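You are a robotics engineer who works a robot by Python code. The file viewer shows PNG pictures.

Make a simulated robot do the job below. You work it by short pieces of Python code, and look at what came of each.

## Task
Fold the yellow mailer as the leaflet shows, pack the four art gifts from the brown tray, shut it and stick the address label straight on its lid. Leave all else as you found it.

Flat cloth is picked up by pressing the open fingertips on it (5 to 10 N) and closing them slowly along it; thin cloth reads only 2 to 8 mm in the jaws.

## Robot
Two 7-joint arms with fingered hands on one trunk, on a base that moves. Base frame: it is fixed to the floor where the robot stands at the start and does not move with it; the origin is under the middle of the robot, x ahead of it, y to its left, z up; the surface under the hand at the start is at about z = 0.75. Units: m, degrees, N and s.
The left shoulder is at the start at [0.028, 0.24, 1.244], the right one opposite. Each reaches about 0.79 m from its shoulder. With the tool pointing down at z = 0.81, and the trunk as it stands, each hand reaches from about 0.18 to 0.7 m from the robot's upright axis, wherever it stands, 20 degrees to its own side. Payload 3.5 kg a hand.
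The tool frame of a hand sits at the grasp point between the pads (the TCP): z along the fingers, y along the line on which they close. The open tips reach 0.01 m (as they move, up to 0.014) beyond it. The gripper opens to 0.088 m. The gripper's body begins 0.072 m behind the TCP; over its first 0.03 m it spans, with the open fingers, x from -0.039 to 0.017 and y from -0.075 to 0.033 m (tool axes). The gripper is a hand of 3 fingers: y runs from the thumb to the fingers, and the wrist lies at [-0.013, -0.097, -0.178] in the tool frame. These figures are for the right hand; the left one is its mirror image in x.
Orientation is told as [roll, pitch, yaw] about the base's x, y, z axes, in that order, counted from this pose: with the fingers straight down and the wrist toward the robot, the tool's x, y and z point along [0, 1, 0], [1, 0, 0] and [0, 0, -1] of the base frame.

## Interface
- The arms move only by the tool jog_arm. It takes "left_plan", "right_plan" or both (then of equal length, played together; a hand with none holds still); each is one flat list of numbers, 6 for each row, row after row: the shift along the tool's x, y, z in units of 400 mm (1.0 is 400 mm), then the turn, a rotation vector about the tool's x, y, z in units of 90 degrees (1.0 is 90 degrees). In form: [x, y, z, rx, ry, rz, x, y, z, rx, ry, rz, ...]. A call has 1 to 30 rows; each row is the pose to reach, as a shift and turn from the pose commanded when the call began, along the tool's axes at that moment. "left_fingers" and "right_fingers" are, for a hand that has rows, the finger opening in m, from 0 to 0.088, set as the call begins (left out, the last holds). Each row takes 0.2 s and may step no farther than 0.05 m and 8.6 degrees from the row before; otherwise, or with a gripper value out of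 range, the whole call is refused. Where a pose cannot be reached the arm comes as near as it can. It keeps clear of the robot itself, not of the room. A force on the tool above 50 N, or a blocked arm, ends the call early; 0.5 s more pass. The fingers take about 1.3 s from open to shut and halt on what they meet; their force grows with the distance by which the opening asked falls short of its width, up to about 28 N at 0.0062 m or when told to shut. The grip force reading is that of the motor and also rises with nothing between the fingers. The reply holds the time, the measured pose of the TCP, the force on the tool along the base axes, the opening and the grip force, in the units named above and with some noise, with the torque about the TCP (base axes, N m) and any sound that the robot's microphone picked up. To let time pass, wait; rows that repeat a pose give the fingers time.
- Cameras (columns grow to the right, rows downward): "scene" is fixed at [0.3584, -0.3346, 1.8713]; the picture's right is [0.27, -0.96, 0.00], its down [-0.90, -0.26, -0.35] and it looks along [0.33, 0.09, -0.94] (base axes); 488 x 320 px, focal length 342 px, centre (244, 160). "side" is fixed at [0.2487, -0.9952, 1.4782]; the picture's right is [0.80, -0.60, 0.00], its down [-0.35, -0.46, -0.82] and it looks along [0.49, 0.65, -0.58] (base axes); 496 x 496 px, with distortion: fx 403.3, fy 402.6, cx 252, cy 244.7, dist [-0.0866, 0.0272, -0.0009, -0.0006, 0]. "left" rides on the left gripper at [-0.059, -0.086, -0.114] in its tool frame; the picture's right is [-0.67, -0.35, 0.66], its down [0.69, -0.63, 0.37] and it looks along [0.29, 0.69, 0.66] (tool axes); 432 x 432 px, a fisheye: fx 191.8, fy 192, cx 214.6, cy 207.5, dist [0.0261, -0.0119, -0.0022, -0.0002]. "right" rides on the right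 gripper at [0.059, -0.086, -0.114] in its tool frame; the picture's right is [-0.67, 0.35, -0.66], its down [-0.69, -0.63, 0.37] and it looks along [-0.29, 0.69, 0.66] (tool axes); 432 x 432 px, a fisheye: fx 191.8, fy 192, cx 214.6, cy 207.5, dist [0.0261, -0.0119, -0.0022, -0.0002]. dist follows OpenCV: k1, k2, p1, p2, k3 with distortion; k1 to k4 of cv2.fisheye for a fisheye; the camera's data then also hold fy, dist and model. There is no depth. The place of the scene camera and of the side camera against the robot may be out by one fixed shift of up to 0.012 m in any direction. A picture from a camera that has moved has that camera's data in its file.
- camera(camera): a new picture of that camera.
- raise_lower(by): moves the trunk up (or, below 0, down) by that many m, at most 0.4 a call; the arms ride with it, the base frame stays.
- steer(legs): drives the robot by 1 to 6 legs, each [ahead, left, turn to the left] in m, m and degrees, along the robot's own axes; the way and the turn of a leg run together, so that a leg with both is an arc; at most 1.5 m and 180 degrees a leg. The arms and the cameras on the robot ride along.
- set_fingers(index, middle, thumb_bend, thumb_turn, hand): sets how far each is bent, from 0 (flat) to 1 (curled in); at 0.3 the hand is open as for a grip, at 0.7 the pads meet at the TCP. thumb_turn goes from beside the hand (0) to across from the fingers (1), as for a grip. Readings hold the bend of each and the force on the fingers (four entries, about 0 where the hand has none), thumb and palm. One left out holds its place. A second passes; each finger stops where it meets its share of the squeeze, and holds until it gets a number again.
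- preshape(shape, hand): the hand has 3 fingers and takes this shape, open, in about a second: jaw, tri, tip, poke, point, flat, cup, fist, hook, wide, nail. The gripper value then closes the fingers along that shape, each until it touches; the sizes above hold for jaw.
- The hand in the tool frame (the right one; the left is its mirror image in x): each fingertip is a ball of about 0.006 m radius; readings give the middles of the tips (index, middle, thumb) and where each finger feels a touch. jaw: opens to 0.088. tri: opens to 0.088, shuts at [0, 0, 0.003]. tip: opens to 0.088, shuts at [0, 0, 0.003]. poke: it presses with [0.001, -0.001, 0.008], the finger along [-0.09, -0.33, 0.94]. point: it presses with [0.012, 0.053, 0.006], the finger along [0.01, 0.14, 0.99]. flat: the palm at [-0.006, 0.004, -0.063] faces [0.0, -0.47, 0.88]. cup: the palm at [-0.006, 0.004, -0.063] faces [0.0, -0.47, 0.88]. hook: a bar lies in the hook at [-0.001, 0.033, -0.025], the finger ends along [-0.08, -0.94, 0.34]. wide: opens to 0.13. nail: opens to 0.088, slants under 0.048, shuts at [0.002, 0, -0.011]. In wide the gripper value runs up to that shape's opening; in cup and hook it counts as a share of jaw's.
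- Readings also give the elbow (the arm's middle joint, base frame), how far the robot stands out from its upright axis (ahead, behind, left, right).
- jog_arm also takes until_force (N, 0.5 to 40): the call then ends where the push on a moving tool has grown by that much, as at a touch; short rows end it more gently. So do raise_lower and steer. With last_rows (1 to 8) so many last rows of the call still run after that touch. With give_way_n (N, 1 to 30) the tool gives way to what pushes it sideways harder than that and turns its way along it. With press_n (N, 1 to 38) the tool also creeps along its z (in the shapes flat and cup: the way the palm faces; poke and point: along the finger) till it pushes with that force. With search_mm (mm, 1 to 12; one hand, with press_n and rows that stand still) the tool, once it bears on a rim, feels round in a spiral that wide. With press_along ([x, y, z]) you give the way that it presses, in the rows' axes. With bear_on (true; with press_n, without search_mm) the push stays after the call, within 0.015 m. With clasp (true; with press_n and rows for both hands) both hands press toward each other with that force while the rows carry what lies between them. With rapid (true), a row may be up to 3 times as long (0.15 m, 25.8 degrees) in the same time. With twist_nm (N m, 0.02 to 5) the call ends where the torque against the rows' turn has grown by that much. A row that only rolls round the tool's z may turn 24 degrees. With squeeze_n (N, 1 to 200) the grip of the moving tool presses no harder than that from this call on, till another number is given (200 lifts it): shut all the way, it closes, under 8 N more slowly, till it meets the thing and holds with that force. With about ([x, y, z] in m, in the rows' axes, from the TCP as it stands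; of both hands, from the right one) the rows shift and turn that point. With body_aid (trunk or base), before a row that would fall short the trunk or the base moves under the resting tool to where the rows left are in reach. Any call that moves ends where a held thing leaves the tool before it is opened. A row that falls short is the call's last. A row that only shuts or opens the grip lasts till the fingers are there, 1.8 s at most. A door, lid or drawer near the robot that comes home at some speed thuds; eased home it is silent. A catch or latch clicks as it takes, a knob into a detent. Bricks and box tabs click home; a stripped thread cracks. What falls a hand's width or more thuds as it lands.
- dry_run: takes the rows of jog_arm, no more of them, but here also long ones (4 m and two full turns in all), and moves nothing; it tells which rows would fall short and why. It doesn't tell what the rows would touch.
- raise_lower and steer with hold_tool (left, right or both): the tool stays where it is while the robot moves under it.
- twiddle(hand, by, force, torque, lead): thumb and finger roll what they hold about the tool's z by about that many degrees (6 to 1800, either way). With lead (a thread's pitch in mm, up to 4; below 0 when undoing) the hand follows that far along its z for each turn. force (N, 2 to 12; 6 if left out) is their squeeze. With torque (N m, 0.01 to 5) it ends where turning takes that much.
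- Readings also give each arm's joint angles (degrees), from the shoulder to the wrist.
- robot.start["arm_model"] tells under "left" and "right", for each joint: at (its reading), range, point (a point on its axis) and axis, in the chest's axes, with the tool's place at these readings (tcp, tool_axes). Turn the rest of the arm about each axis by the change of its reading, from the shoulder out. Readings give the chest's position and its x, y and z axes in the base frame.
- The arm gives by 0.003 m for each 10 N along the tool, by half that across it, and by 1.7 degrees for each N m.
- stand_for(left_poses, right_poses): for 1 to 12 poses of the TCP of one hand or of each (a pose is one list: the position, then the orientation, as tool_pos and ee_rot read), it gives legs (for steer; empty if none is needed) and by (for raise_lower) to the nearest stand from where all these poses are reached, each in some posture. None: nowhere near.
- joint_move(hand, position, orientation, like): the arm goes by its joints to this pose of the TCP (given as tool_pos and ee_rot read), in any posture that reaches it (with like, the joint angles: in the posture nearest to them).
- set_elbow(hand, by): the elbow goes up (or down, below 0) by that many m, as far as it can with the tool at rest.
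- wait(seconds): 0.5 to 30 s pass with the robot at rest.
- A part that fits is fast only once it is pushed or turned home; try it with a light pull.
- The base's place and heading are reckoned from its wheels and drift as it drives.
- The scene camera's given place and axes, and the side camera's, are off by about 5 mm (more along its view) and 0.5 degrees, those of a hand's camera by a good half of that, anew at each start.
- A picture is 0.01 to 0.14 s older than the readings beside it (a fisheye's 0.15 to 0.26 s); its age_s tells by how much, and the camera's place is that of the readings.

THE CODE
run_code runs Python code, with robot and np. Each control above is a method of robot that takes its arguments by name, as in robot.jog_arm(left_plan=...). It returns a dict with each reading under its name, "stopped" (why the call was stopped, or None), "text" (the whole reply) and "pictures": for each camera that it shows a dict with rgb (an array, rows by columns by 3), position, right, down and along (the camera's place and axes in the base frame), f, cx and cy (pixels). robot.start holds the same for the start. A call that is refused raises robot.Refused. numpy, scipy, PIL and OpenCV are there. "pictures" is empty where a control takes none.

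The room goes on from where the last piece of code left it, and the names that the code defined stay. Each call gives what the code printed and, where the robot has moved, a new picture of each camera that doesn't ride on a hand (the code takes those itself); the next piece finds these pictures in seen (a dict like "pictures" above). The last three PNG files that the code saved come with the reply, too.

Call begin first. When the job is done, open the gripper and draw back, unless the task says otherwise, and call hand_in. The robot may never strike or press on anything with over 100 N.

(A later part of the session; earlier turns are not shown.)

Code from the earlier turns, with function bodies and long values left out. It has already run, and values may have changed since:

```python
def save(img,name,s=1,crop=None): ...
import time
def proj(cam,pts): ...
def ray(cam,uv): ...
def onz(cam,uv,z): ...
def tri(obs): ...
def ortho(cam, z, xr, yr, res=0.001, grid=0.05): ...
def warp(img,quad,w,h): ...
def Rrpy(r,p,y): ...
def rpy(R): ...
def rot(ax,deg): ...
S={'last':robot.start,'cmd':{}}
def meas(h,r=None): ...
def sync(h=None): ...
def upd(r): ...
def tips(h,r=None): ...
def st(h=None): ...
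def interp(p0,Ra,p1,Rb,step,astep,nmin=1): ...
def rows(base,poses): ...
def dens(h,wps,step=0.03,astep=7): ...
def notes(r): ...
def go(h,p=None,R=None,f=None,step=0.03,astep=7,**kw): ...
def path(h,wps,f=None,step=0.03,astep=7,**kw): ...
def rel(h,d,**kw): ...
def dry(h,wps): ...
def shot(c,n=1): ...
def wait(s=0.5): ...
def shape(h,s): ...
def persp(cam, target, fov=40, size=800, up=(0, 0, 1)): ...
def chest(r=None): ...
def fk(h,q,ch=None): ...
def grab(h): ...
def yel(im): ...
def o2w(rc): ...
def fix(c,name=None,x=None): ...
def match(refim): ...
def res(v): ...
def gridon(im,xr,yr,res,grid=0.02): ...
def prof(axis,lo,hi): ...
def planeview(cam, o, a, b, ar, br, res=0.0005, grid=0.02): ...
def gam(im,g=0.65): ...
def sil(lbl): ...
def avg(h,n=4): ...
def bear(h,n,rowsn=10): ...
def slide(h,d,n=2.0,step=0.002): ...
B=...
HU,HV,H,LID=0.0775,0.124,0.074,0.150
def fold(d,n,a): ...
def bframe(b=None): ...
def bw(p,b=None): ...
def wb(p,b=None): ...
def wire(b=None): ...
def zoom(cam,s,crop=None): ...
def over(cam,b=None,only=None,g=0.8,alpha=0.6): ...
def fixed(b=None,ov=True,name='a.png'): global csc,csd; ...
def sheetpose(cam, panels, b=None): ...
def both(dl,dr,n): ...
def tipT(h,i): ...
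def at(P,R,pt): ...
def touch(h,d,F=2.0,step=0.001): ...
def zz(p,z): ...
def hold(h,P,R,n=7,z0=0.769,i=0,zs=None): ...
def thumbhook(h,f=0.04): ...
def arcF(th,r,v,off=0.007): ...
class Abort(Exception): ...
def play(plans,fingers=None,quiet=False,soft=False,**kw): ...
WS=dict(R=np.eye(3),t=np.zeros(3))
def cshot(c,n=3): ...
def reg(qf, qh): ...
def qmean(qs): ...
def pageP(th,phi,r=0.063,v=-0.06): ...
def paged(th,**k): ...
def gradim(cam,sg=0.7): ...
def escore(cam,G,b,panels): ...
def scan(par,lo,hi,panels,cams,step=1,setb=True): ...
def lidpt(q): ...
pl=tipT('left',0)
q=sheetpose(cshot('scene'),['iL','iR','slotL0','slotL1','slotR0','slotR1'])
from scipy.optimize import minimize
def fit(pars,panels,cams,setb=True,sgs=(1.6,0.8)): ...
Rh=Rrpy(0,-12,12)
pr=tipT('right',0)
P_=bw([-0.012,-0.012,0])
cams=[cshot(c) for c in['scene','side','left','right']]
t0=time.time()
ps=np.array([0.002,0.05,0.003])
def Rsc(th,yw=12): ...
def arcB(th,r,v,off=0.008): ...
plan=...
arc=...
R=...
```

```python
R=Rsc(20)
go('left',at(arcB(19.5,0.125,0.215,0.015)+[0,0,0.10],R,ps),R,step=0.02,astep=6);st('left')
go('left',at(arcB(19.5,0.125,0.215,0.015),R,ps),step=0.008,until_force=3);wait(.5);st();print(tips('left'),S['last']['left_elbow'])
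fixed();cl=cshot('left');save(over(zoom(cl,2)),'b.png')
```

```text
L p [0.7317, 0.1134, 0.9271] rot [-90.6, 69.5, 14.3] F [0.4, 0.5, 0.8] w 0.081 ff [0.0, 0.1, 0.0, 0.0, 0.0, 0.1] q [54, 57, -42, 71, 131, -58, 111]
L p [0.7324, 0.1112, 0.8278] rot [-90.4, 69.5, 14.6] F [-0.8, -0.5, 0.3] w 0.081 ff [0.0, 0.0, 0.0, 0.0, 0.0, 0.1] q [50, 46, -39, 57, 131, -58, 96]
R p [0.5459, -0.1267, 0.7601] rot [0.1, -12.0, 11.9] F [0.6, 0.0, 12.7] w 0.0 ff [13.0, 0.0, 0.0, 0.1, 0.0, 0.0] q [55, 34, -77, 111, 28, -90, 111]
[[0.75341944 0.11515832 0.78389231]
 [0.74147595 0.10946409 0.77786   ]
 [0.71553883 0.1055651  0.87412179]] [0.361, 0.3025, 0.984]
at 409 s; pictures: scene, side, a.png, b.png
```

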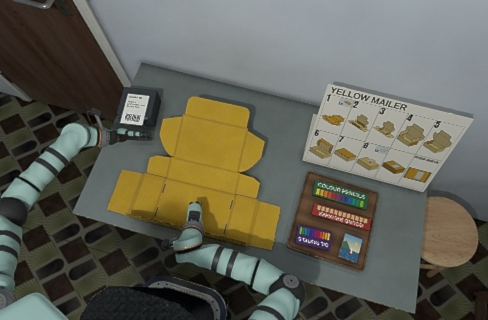

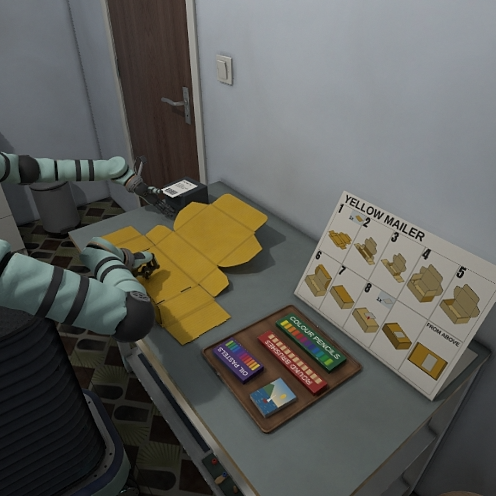

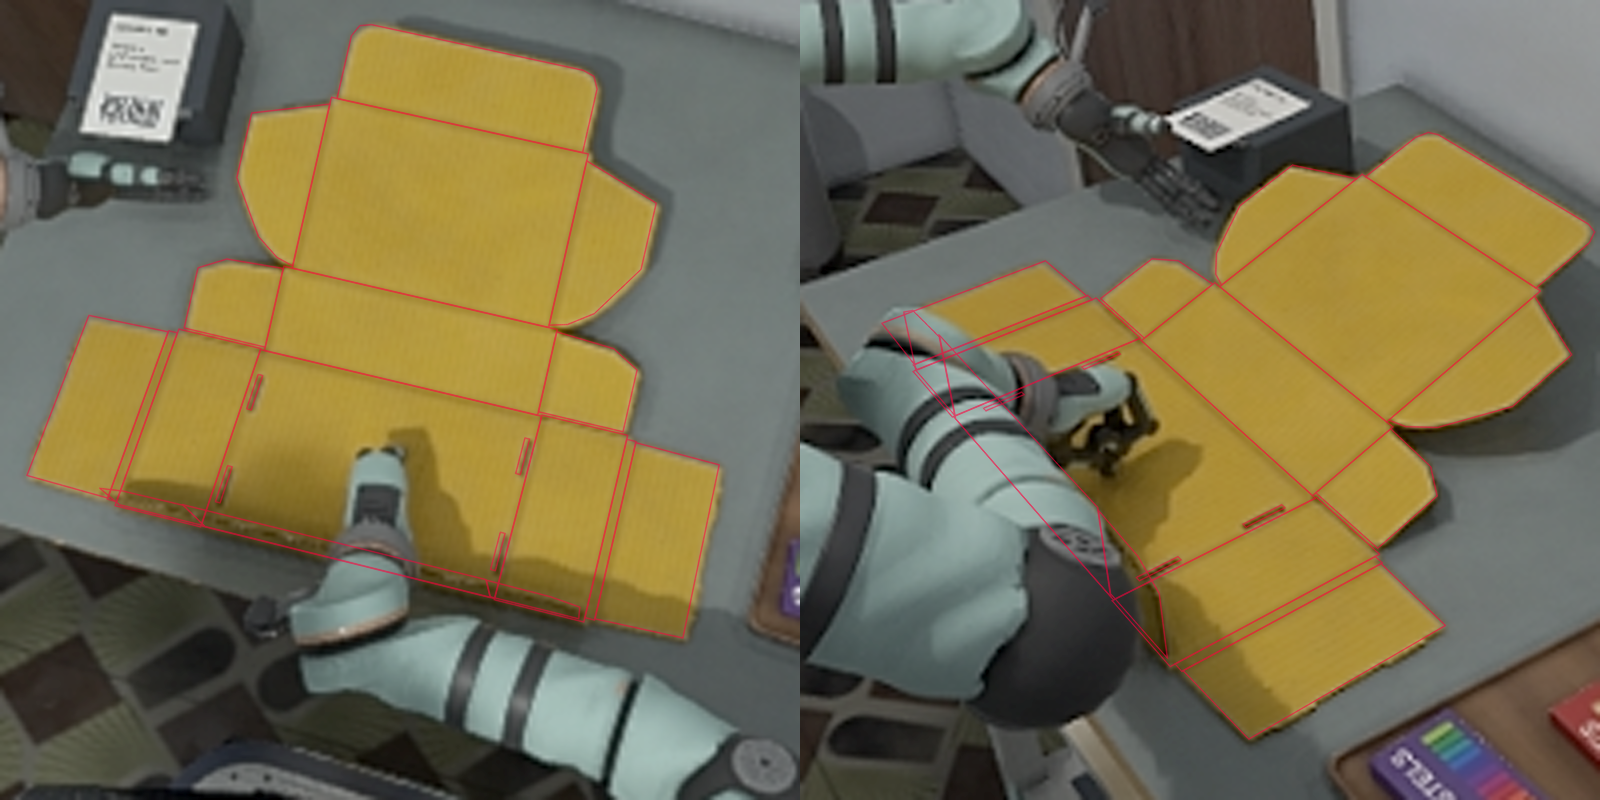

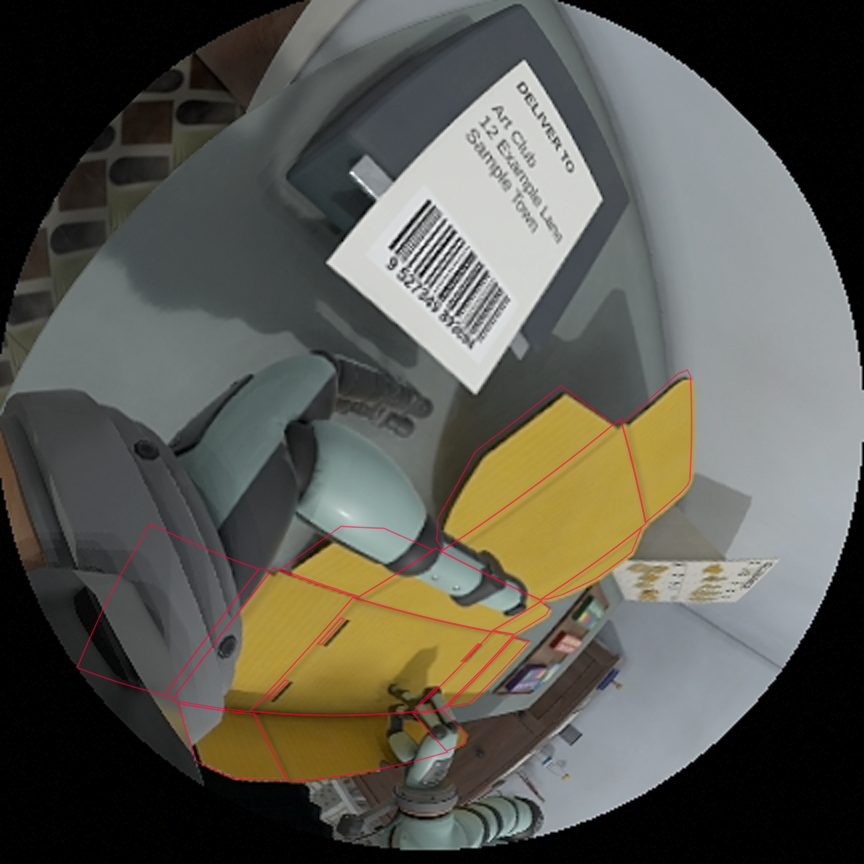

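```python
go('left',at(arcB(19.5,0.125,0.125,0.015),Rsc(20),ps),step=0.008);wait(.5);st('left')
for th,r_,v_ in [(25,.125,.125),(40,.115,.118),(55,.105,.11),(70,.1,.105)]:
    R=Rsc(min(th,60));go('left',at(arcB(th,r_,v_),R,ps),R,step=0.006,astep=3);r=wait(.5);print(th,r['left_mean force'],r['left_finger forces'],r['right_mean force'])
    if np.linalg.norm(r['left_mean force'])>6: break
B['Bk']=68;B['lid']=5;fixed()
```

```text
L p [0.7391, 0.0241, 0.8261] rot [-90.4, 69.5, 14.5] F [-1.0, 0.2, -0.6] w 0.0809 ff [0.4, 0.0, 0.0, 0.0, 0.0, 0.1] q [53, 40, -46, 62, 120, -47, 104]
25 [0.1, 0.38, -1.29] [1.1, 0.0, 0.0, 0.0, 0.0, 0.0] [0.05, 0.98, 11.97]
40 [0.47, 1.6, -1.1] [2.2, 0.0, 0.0, 0.0, 0.0, 0.0] [-0.25, 0.45, 11.11]
55 [1.71, 1.91, -0.59] [2.8, 0.1, 0.0, 0.0, 0.1, 0.0] [-1.36, -1.17, 11.89]
70 [1.54, 2.08, -1.06] [2.9, 0.0, 0.0, 0.0, 0.1, 0.0] [-1.34, -0.6, 11.6]
at 423 s; pictures: scene, side, a.png
```

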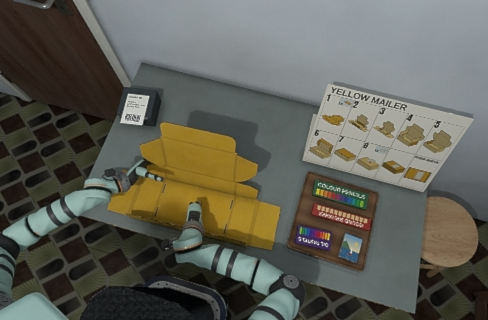

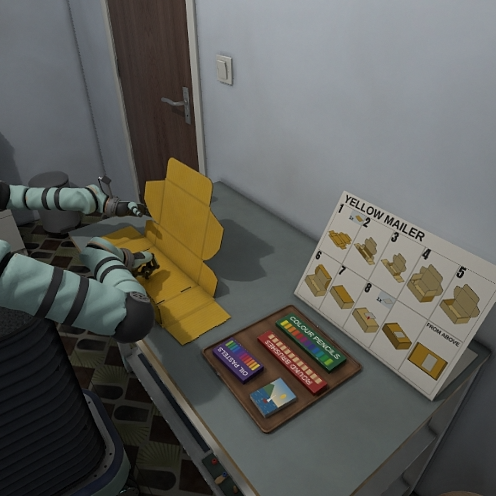

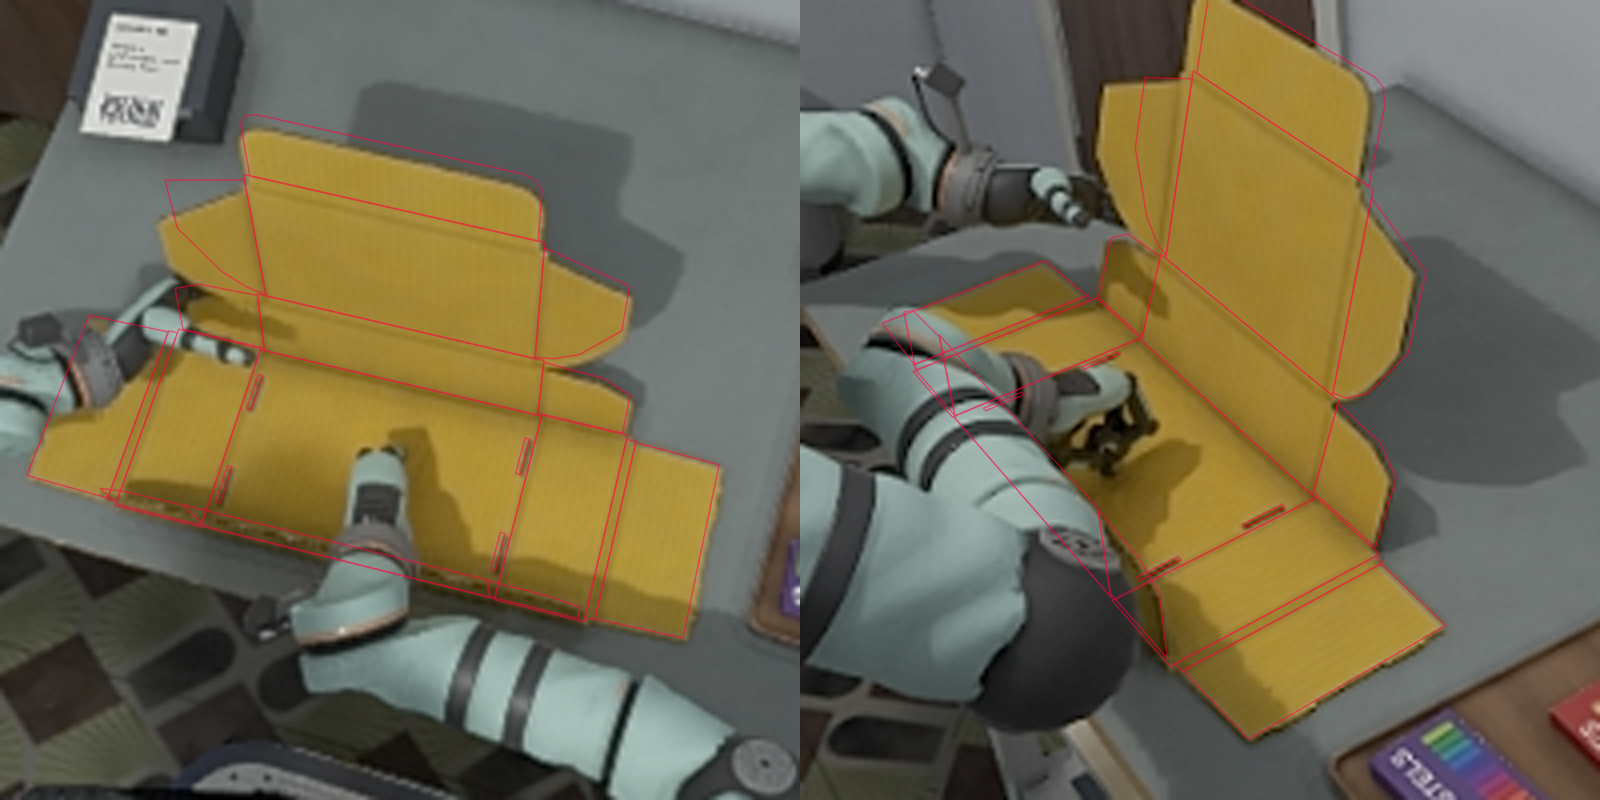

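```python
for th,r_,v_,yw in [(72,.1,.10,0),(80,.1,.098,-12),(95,.098,.098,-14),(110,.098,.098,-14)]:
    R=Rsc(60,yw);go('left',at(arcB(th,r_,v_),R,ps),R,step=0.005,astep=3);r=wait(.5);print(th,r['left_mean force'],r['left_finger forces'],r['right_mean force'],r['right_finger forces'])
    if np.linalg.norm(r['left_mean force'])>6: break
B['Bk']=108;B['lid']=7;B['wL']=20;fixed();st()
cl=cshot('left');save(over(zoom(cl,2)),'b.png')
```

```text
72 [2.09, 0.58, -0.23] [2.4, 0.0, 0.0, 0.0, 0.0, 0.0] [-1.38, -0.15, 11.66] [11.6, 0.1, 0.1, 0.0, 0.1, 0.0]
80 [1.93, 0.34, -1.12] [1.6, 0.1, 0.0, 0.1, 0.0, 0.0] [-1.92, 0.03, 11.35] [11.3, 0.0, 0.0, 0.0, 0.0, 0.1]
95 [2.24, -0.35, -0.56] [1.1, 0.8, 0.0, 0.0, 0.0, 0.1] [-1.06, -0.24, 12.1] [11.7, 0.0, 0.1, 0.1, 0.0, 0.0]
110 [2.93, 0.07, -0.59] [0.1, 3.5, 0.0, 0.1, 1.0, 0.1] [-1.35, 0.19, 11.47] [11.7, 0.0, 0.0, 0.0, 0.1, 0.0]
L p [0.565, 0.0013, 0.8723] rot [-89.9, 29.3, -10.8] F [3.3, 0.0, -0.5] w 0.0811 ff [0.1, 3.5, 0.0, 0.1, 1.0, 0.1] q [73, 67, -102, 102, 43, 29, 126]
R p [0.5456, -0.1267, 0.7602] rot [0.1, -12.0, 11.9] F [-1.6, -0.2, 12.5] w 0.0 ff [11.7, 0.0, 0.0, 0.0, 0.1, 0.0] q [55, 34, -77, 111, 28, -90, 111]
at 431 s; pictures: scene, side, a.png, b.png
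```

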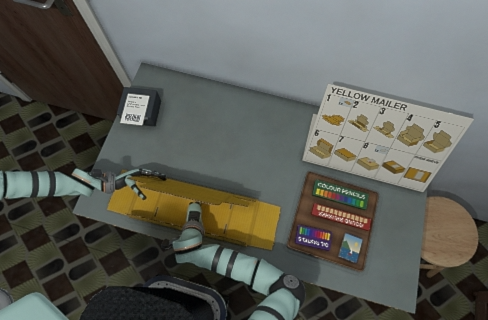

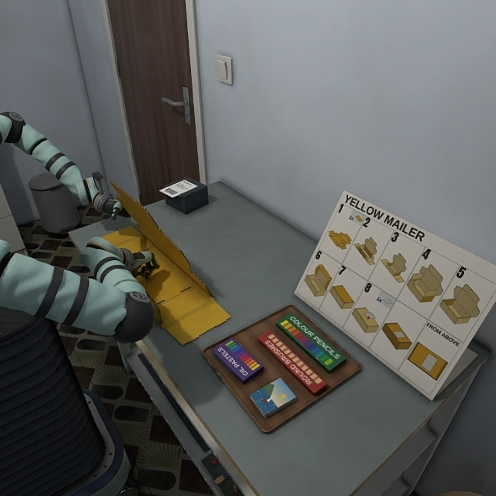

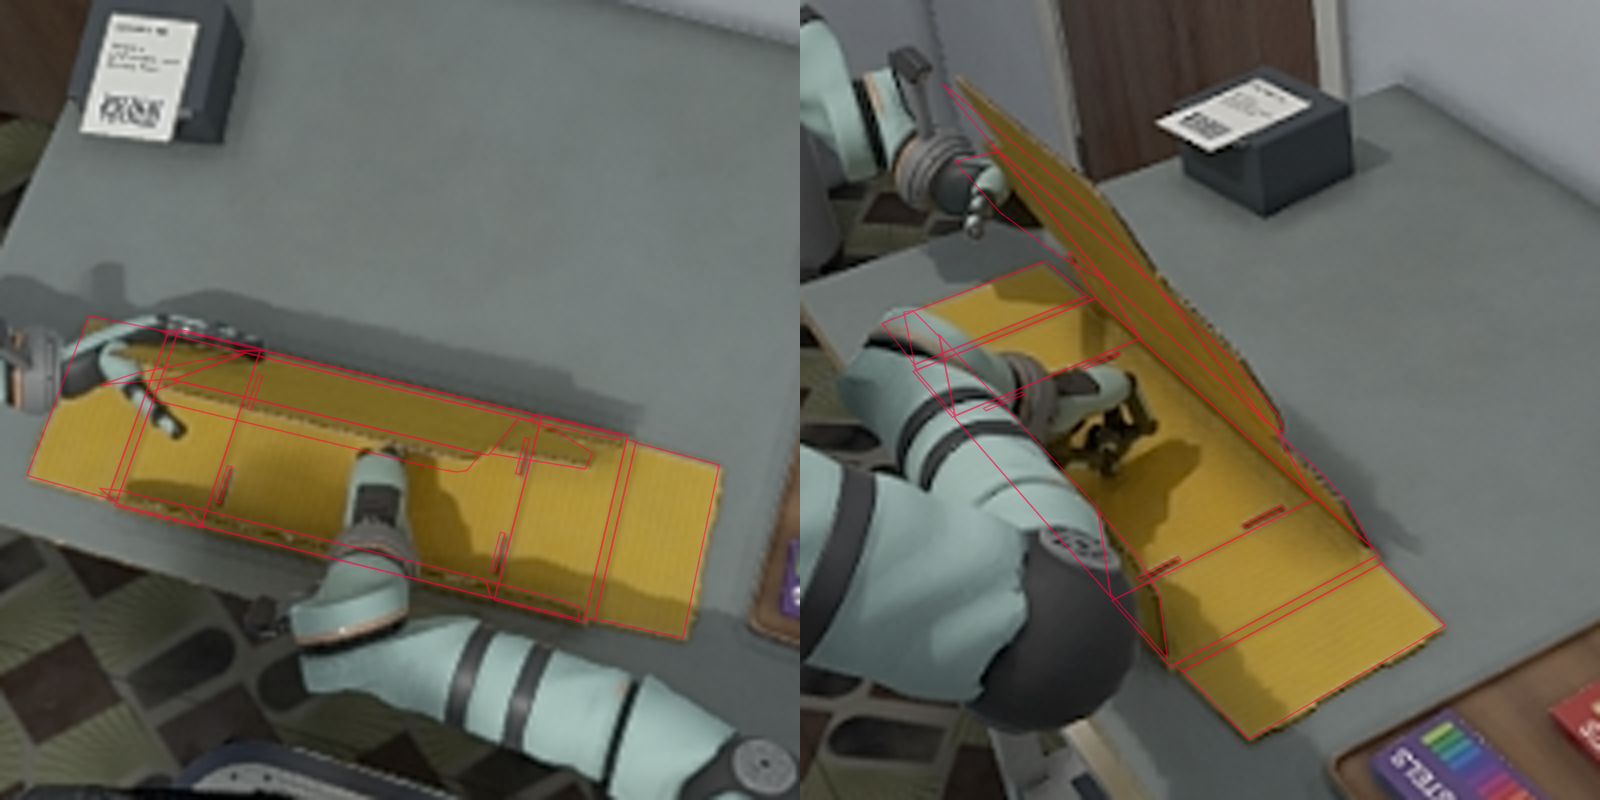

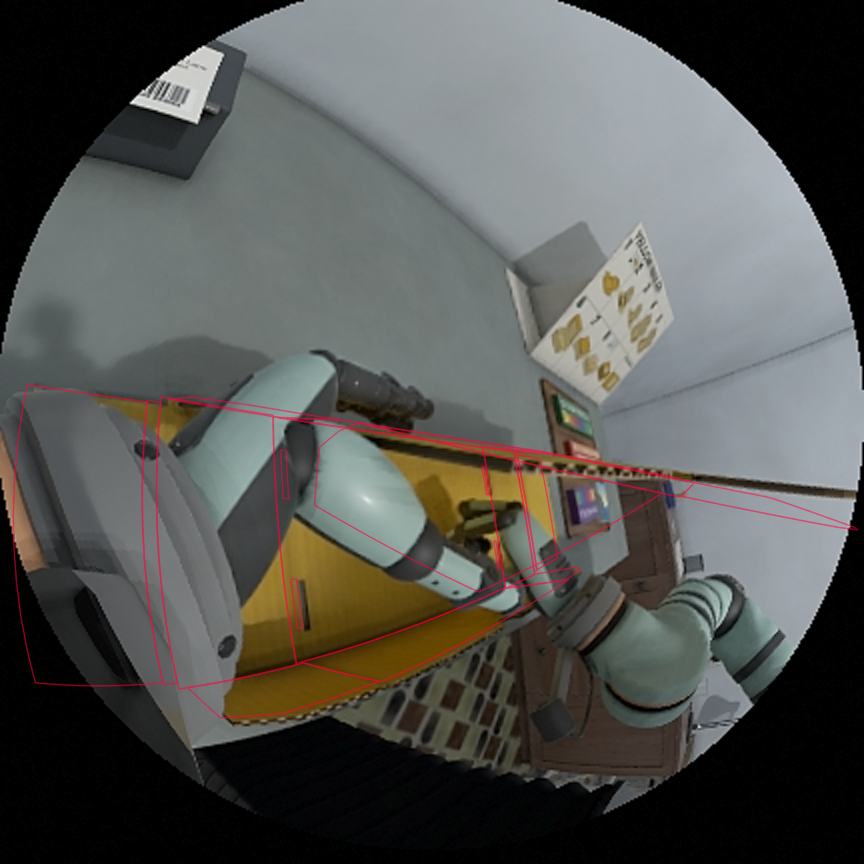

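```python
for th,r_,v_,yw,tr in [(117,.098,.10,-14,68),(124,.098,.10,-14,74)]:
    R=Rsc(tr,yw);go('left',at(arcB(th,r_,v_),R,ps),R,step=0.004,astep=3);r=wait(.5);print(th,r['left_mean force'],r['left_finger forces'],r['right_mean force'],r['right_finger forces'])
    if np.linalg.norm(r['left_mean force'])>6: break
B['Bk']=121;B['lid']=6;B['wL']=5;fixed(name='b.png')
for th,tr in [(110,66),(98,60),(88,56),(80,52)]:
    R=Rsc(tr,-10);go('left',at(arcB(th,.1,.105),R,ps),R,step=0.006,astep=3);r=wait(.5);print(th,r['left_finger forces'])
cams=[cshot(c) for c in['scene','side','left']]
B['lid']=0;scan('Bk',70,110,['lid','tuck','wR','eBR'],cams[:2]);fixed()
```

```text
117 [2.01, 1.06, 0.84] [0.0, 2.9, 0.0, 0.1, 0.7, 0.0] [0.13, 0.06, 12.01] [11.2, 0.0, 0.0, 0.0, 0.0, 0.0]
124 [1.12, 0.39, 2.3] [0.1, 2.7, 0.0, 0.0, 0.3, 0.0] [-0.29, 0.74, 11.44] [11.4, 0.0, 0.1, 0.0, 0.0, 0.0]
110 [0.0, 0.8, 0.1, 0.1, 0.0, 0.0]
98 [0.0, 0.2, 0.1, 0.0, 0.0, 0.1]
88 [0.0, 0.1, 0.1, 0.0, 0.0, 0.0]
80 [0.0, 0.0, 0.1, 0.1, 0.2, 0.0]
Bk best 89.0 per cam [104.0, 89.0]
at 444 s; pictures: scene, side, b.png, a.png
```

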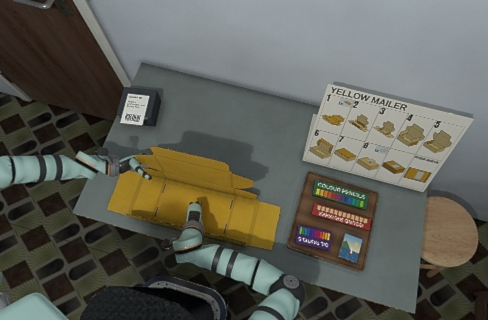

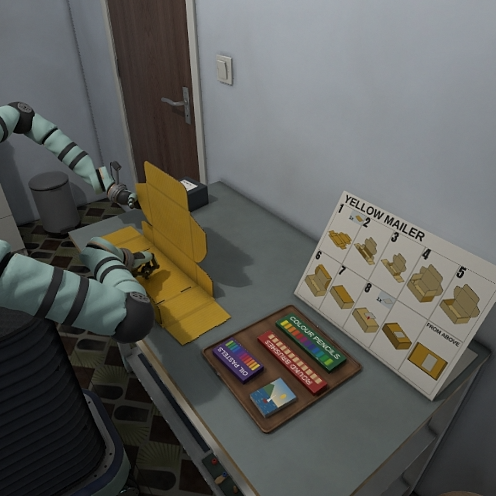

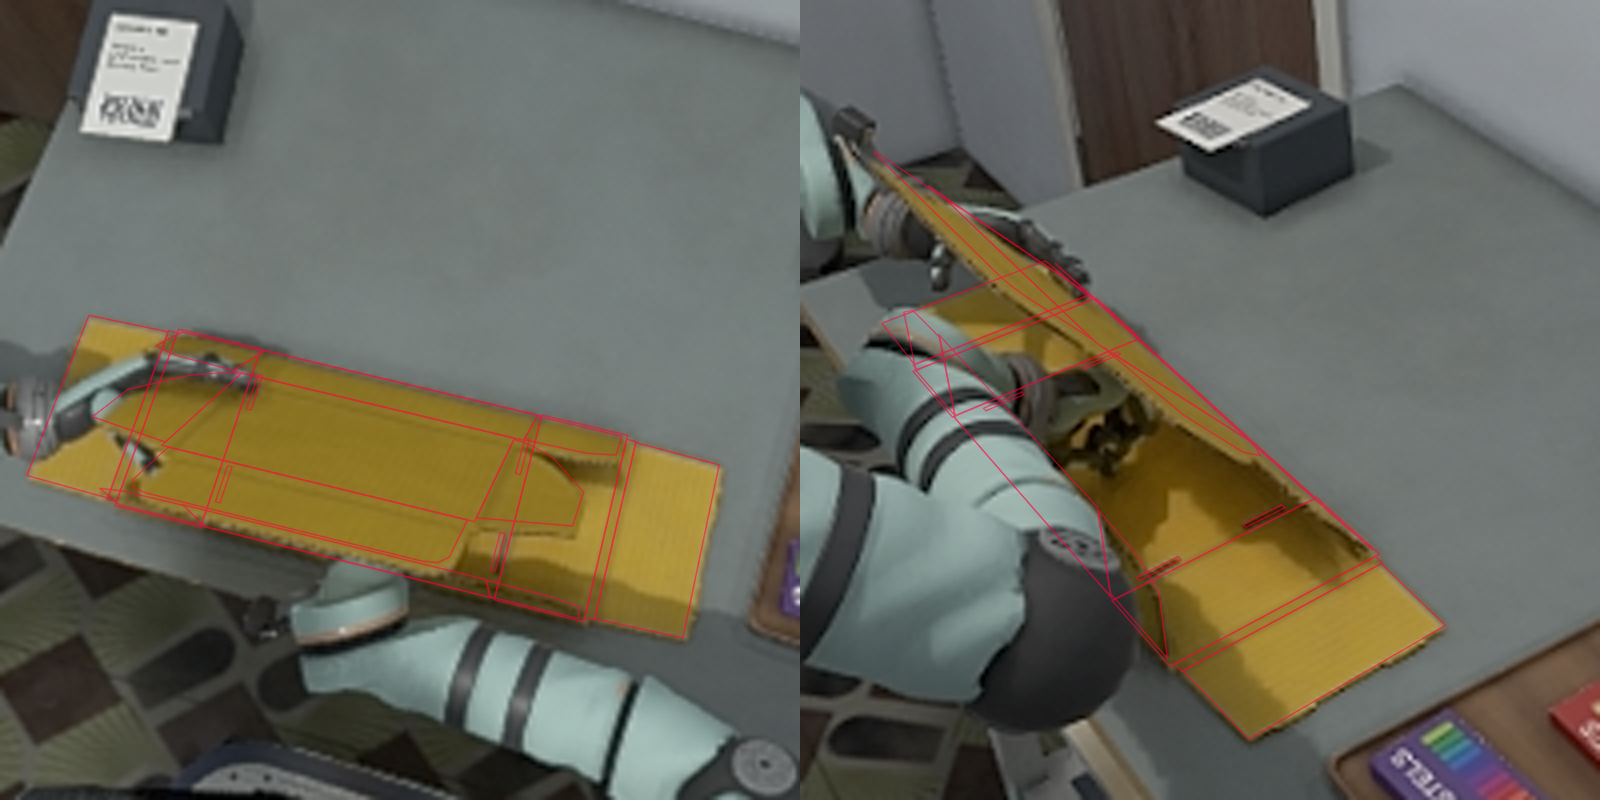

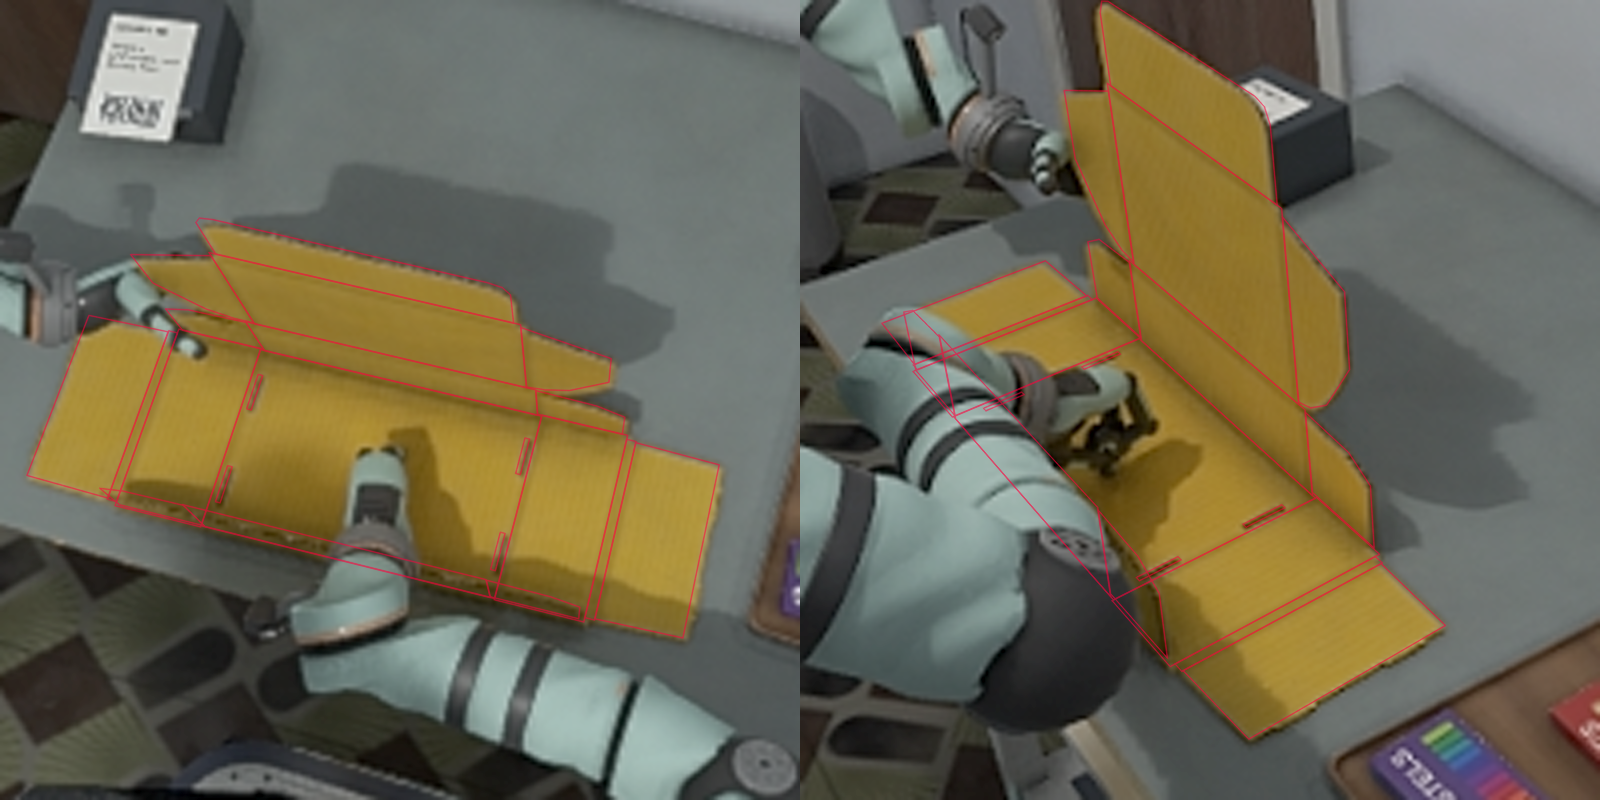

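```python
B.update(Bk=89,wL=5)
p,R=S['cmd']['left'];go('left',p+bframe()[1]@np.array([0,0.11,0.0]),step=0.01)
Re=rot('z',B['yaw'])@Rrpy(0,0,-90)
shape('left','flat');wait(1)
pm=tipT('left',1);print(S['last']['left_fingertips'])
go('left',at(bw([0.10,0.24,0.11]),Re,pm),Re,step=0.02,astep=6);wait(.5);st()
cams=[cshot(c) for c in['scene','side','left']]
scan('Bk',70,110,['lid','tuck','wR','eBR'],cams[1:]);scan('F',70,110,['F','eFL'],cams[2:]);fixed();save(over(zoom(cams[2],2)),'b.png')
```

```text
[[-0.0099, 0.0822, -0.0212], [0.0088, 0.0891, -0.0163], [-0.0332, 0.0472, -0.0403]]
L p [0.6348, 0.2227, 0.8441] rot [0.3, 0.0, -87.4] F [0.0, 0.4, 1.4] w 0.0 ff [0.0, 0.1, 0.0, 0.0, 0.0, 0.0] q [92, 66, -115, 67, -36, 67, 58]
R p [0.5477, -0.1262, 0.7605] rot [0.1, -12.0, 11.8] F [0.9, -0.4, 12.5] w 0.0 ff [12.8, 0.0, 0.0, 0.0, 0.0, 0.0] q [55, 34, -78, 111, 29, -90, 112]
Bk best 89.0 per cam [89.0, 89.0]
F best 92.0 per cam [92.0]
at 457 s; pictures: scene, side, a.png, b.png
```

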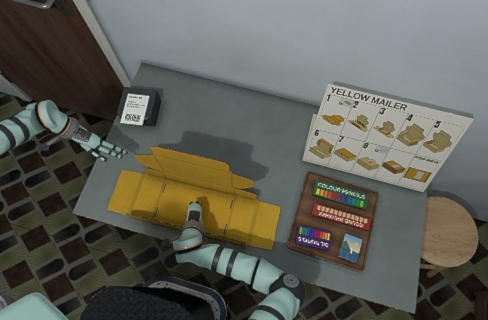

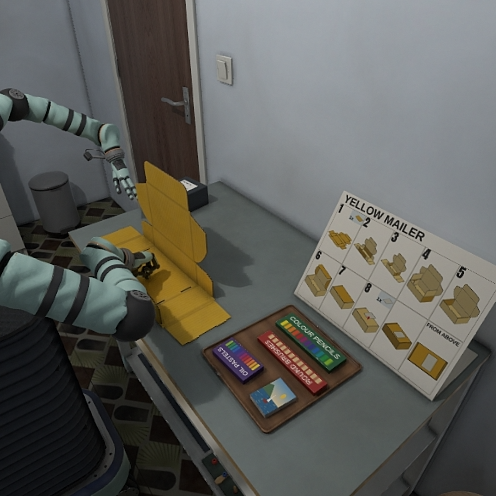

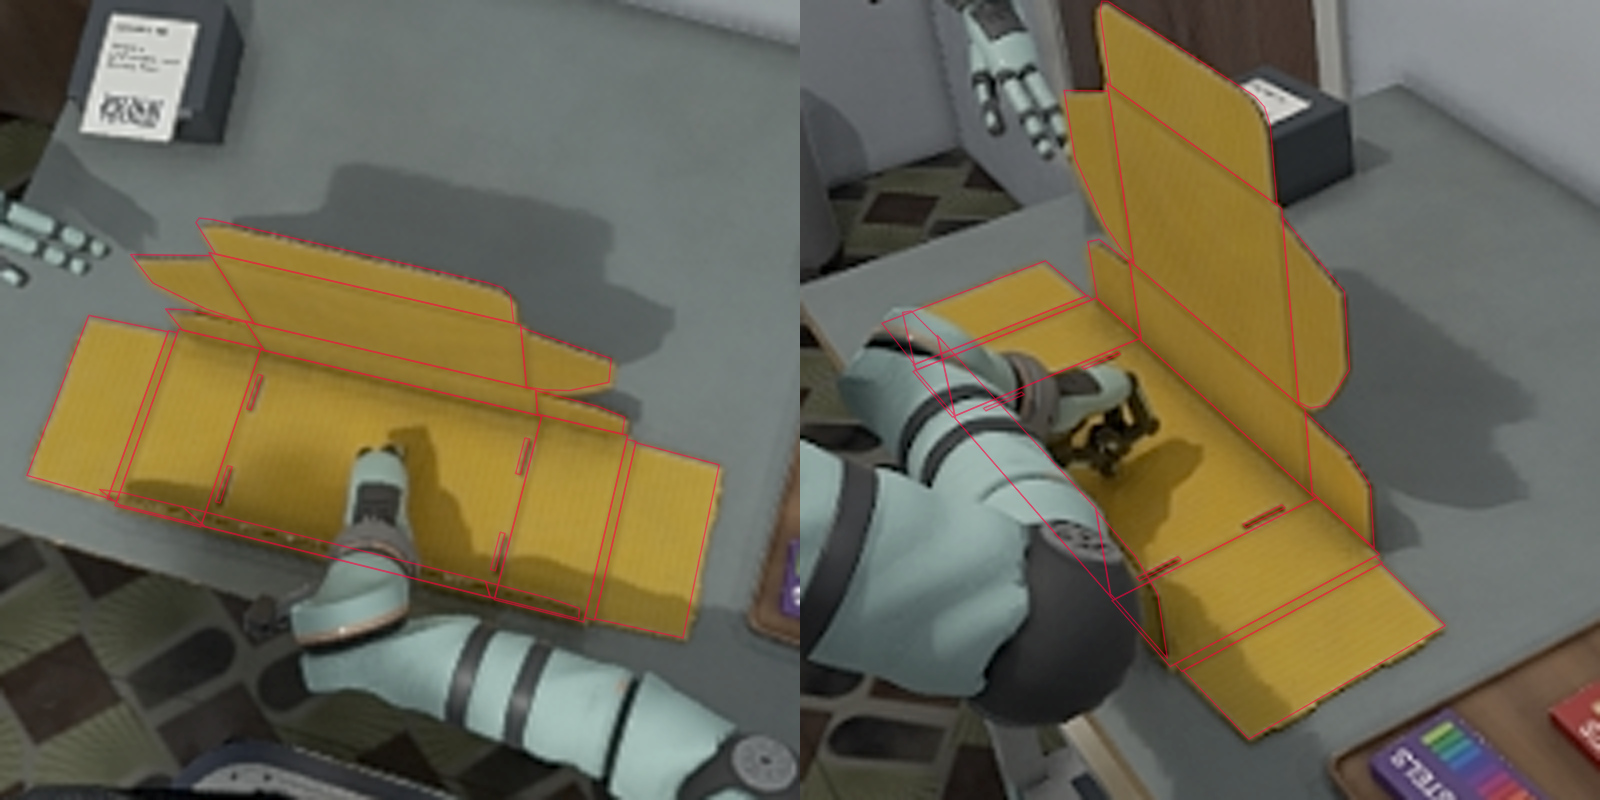

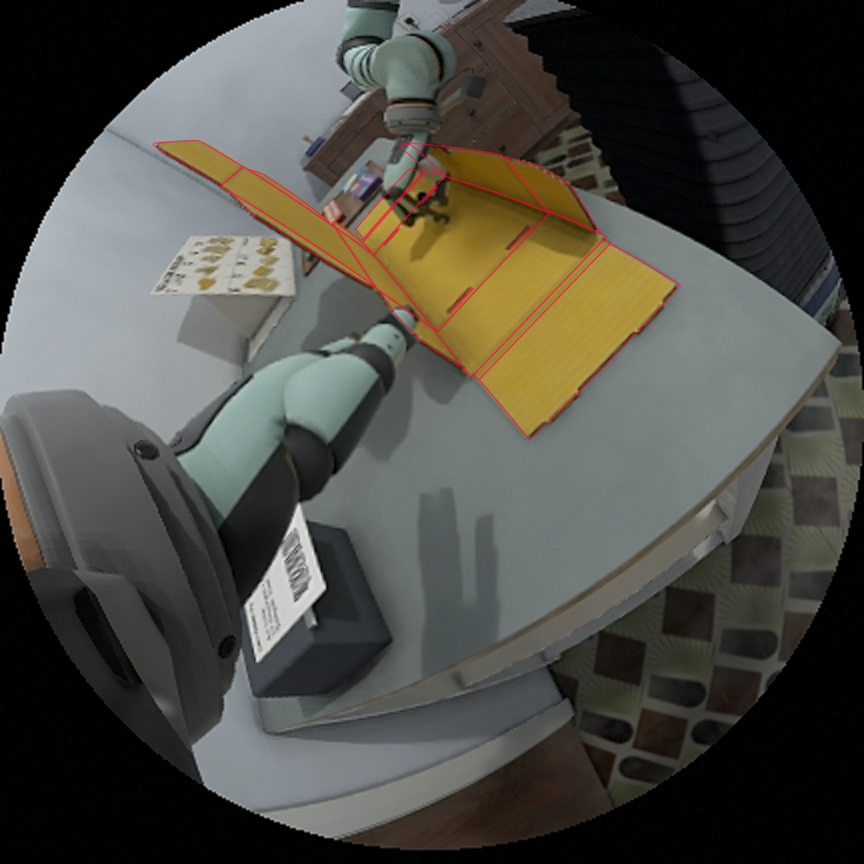

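```python
def earframe(k,sd_,phi):
    U,V,W=np.eye(3);sg=-1 if k=='F' else 1;s2=1 if sd_=='L' else -1
    d,n=fold(U*sg,W,B['F' if k=='F' else 'Bk']);e,ne=fold(V*s2,n,phi)
    M=bframe()[1];return bw(U*sg*HU+V*s2*.1205),M@d,M@e,M@ne
def pusher(h,R,o,d,e,n,r,w,gap=0.007,idx=(0,1),lead=1):
    # place the lead tip at radius r, height w; nearest tip is gap behind the face
    T=[R@tipT(h,i) for i in idx];L=R@tipT(h,lead)
    off=max((t-L)@n for t in T)
    return o+e*r+d*w-n*(gap+off)-L
def earP(h,R,k,sd_,phi,r=0.055,w=0.036,gap=0.007): return pusher(h,R,*earframe(k,sd_,phi),r,w,gap)
def sweep(h,R,k,sd_,phis,**kw):
    for ph in phis:
        go(h,earP(h,R,k,sd_,ph,**kw),R,step=0.007);r=S['last'];f=r[h+'_finger forces']
        print(ph,f,end='; ')
        if max(f)>5: raise Abort('force')
    print()
path('left',[(earP('left',Re,'B','L',0,0.09,0.036,0.015),Re),(earP('left',Re,'B','L',0,0.053,0.036,0.013),Re)],step=0.01)
sweep('left',Re,'B','L',[8,25,45,65,85,105,122],r=0.053);wait(.5)
B['eBL']=120;cl=cshot('left');save(over(zoom(cl,2)),'b.png')
sweep('left',Re,'B','L',[105,90,75],r=0.053)
rel('left',bframe()[1]@np.array([-0.0,0.06,0.02]),step=0.015);wait(.5)
cams=[cshot(c) for c in['scene','side','left']]
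scan('eBL',60,120,['eBL'],cams);fixed();save(over(zoom(cams[2],2)),'c.png')
```

```text
8 [0.4, 0.0, 0.0, 0.0, 0.0, 0.1]; 25 [1.0, 0.0, 0.0, 0.1, 0.0, 0.1]; 45 [1.0, 0.0, 0.1, 0.0, 0.1, 0.1]; 65 [1.6, 0.0, 0.1, 0.0, 0.0, 0.0]; 85 [0.1, 1.4, 0.0, 0.0, 0.0, 0.0]; 105 [0.1, 0.7, 0.0, 0.0, 0.1, 0.0]; 122 [0.0, 1.1, 0.0, 0.1, 0.0, 0.1]; 
105 [0.1, 0.6, 0.0, 0.0, 0.0, 0.1]; 90 [0.0, 0.1, 0.1, 0.1, 0.1, 0.0]; 75 [0.0, 0.0, 0.1, 0.1, 0.0, 0.0]; 
eBL best 85.0 per cam [86.0, 87.0, 83.0]
at 473 s; pictures: scene, side, b.png, a.png, c.png
```

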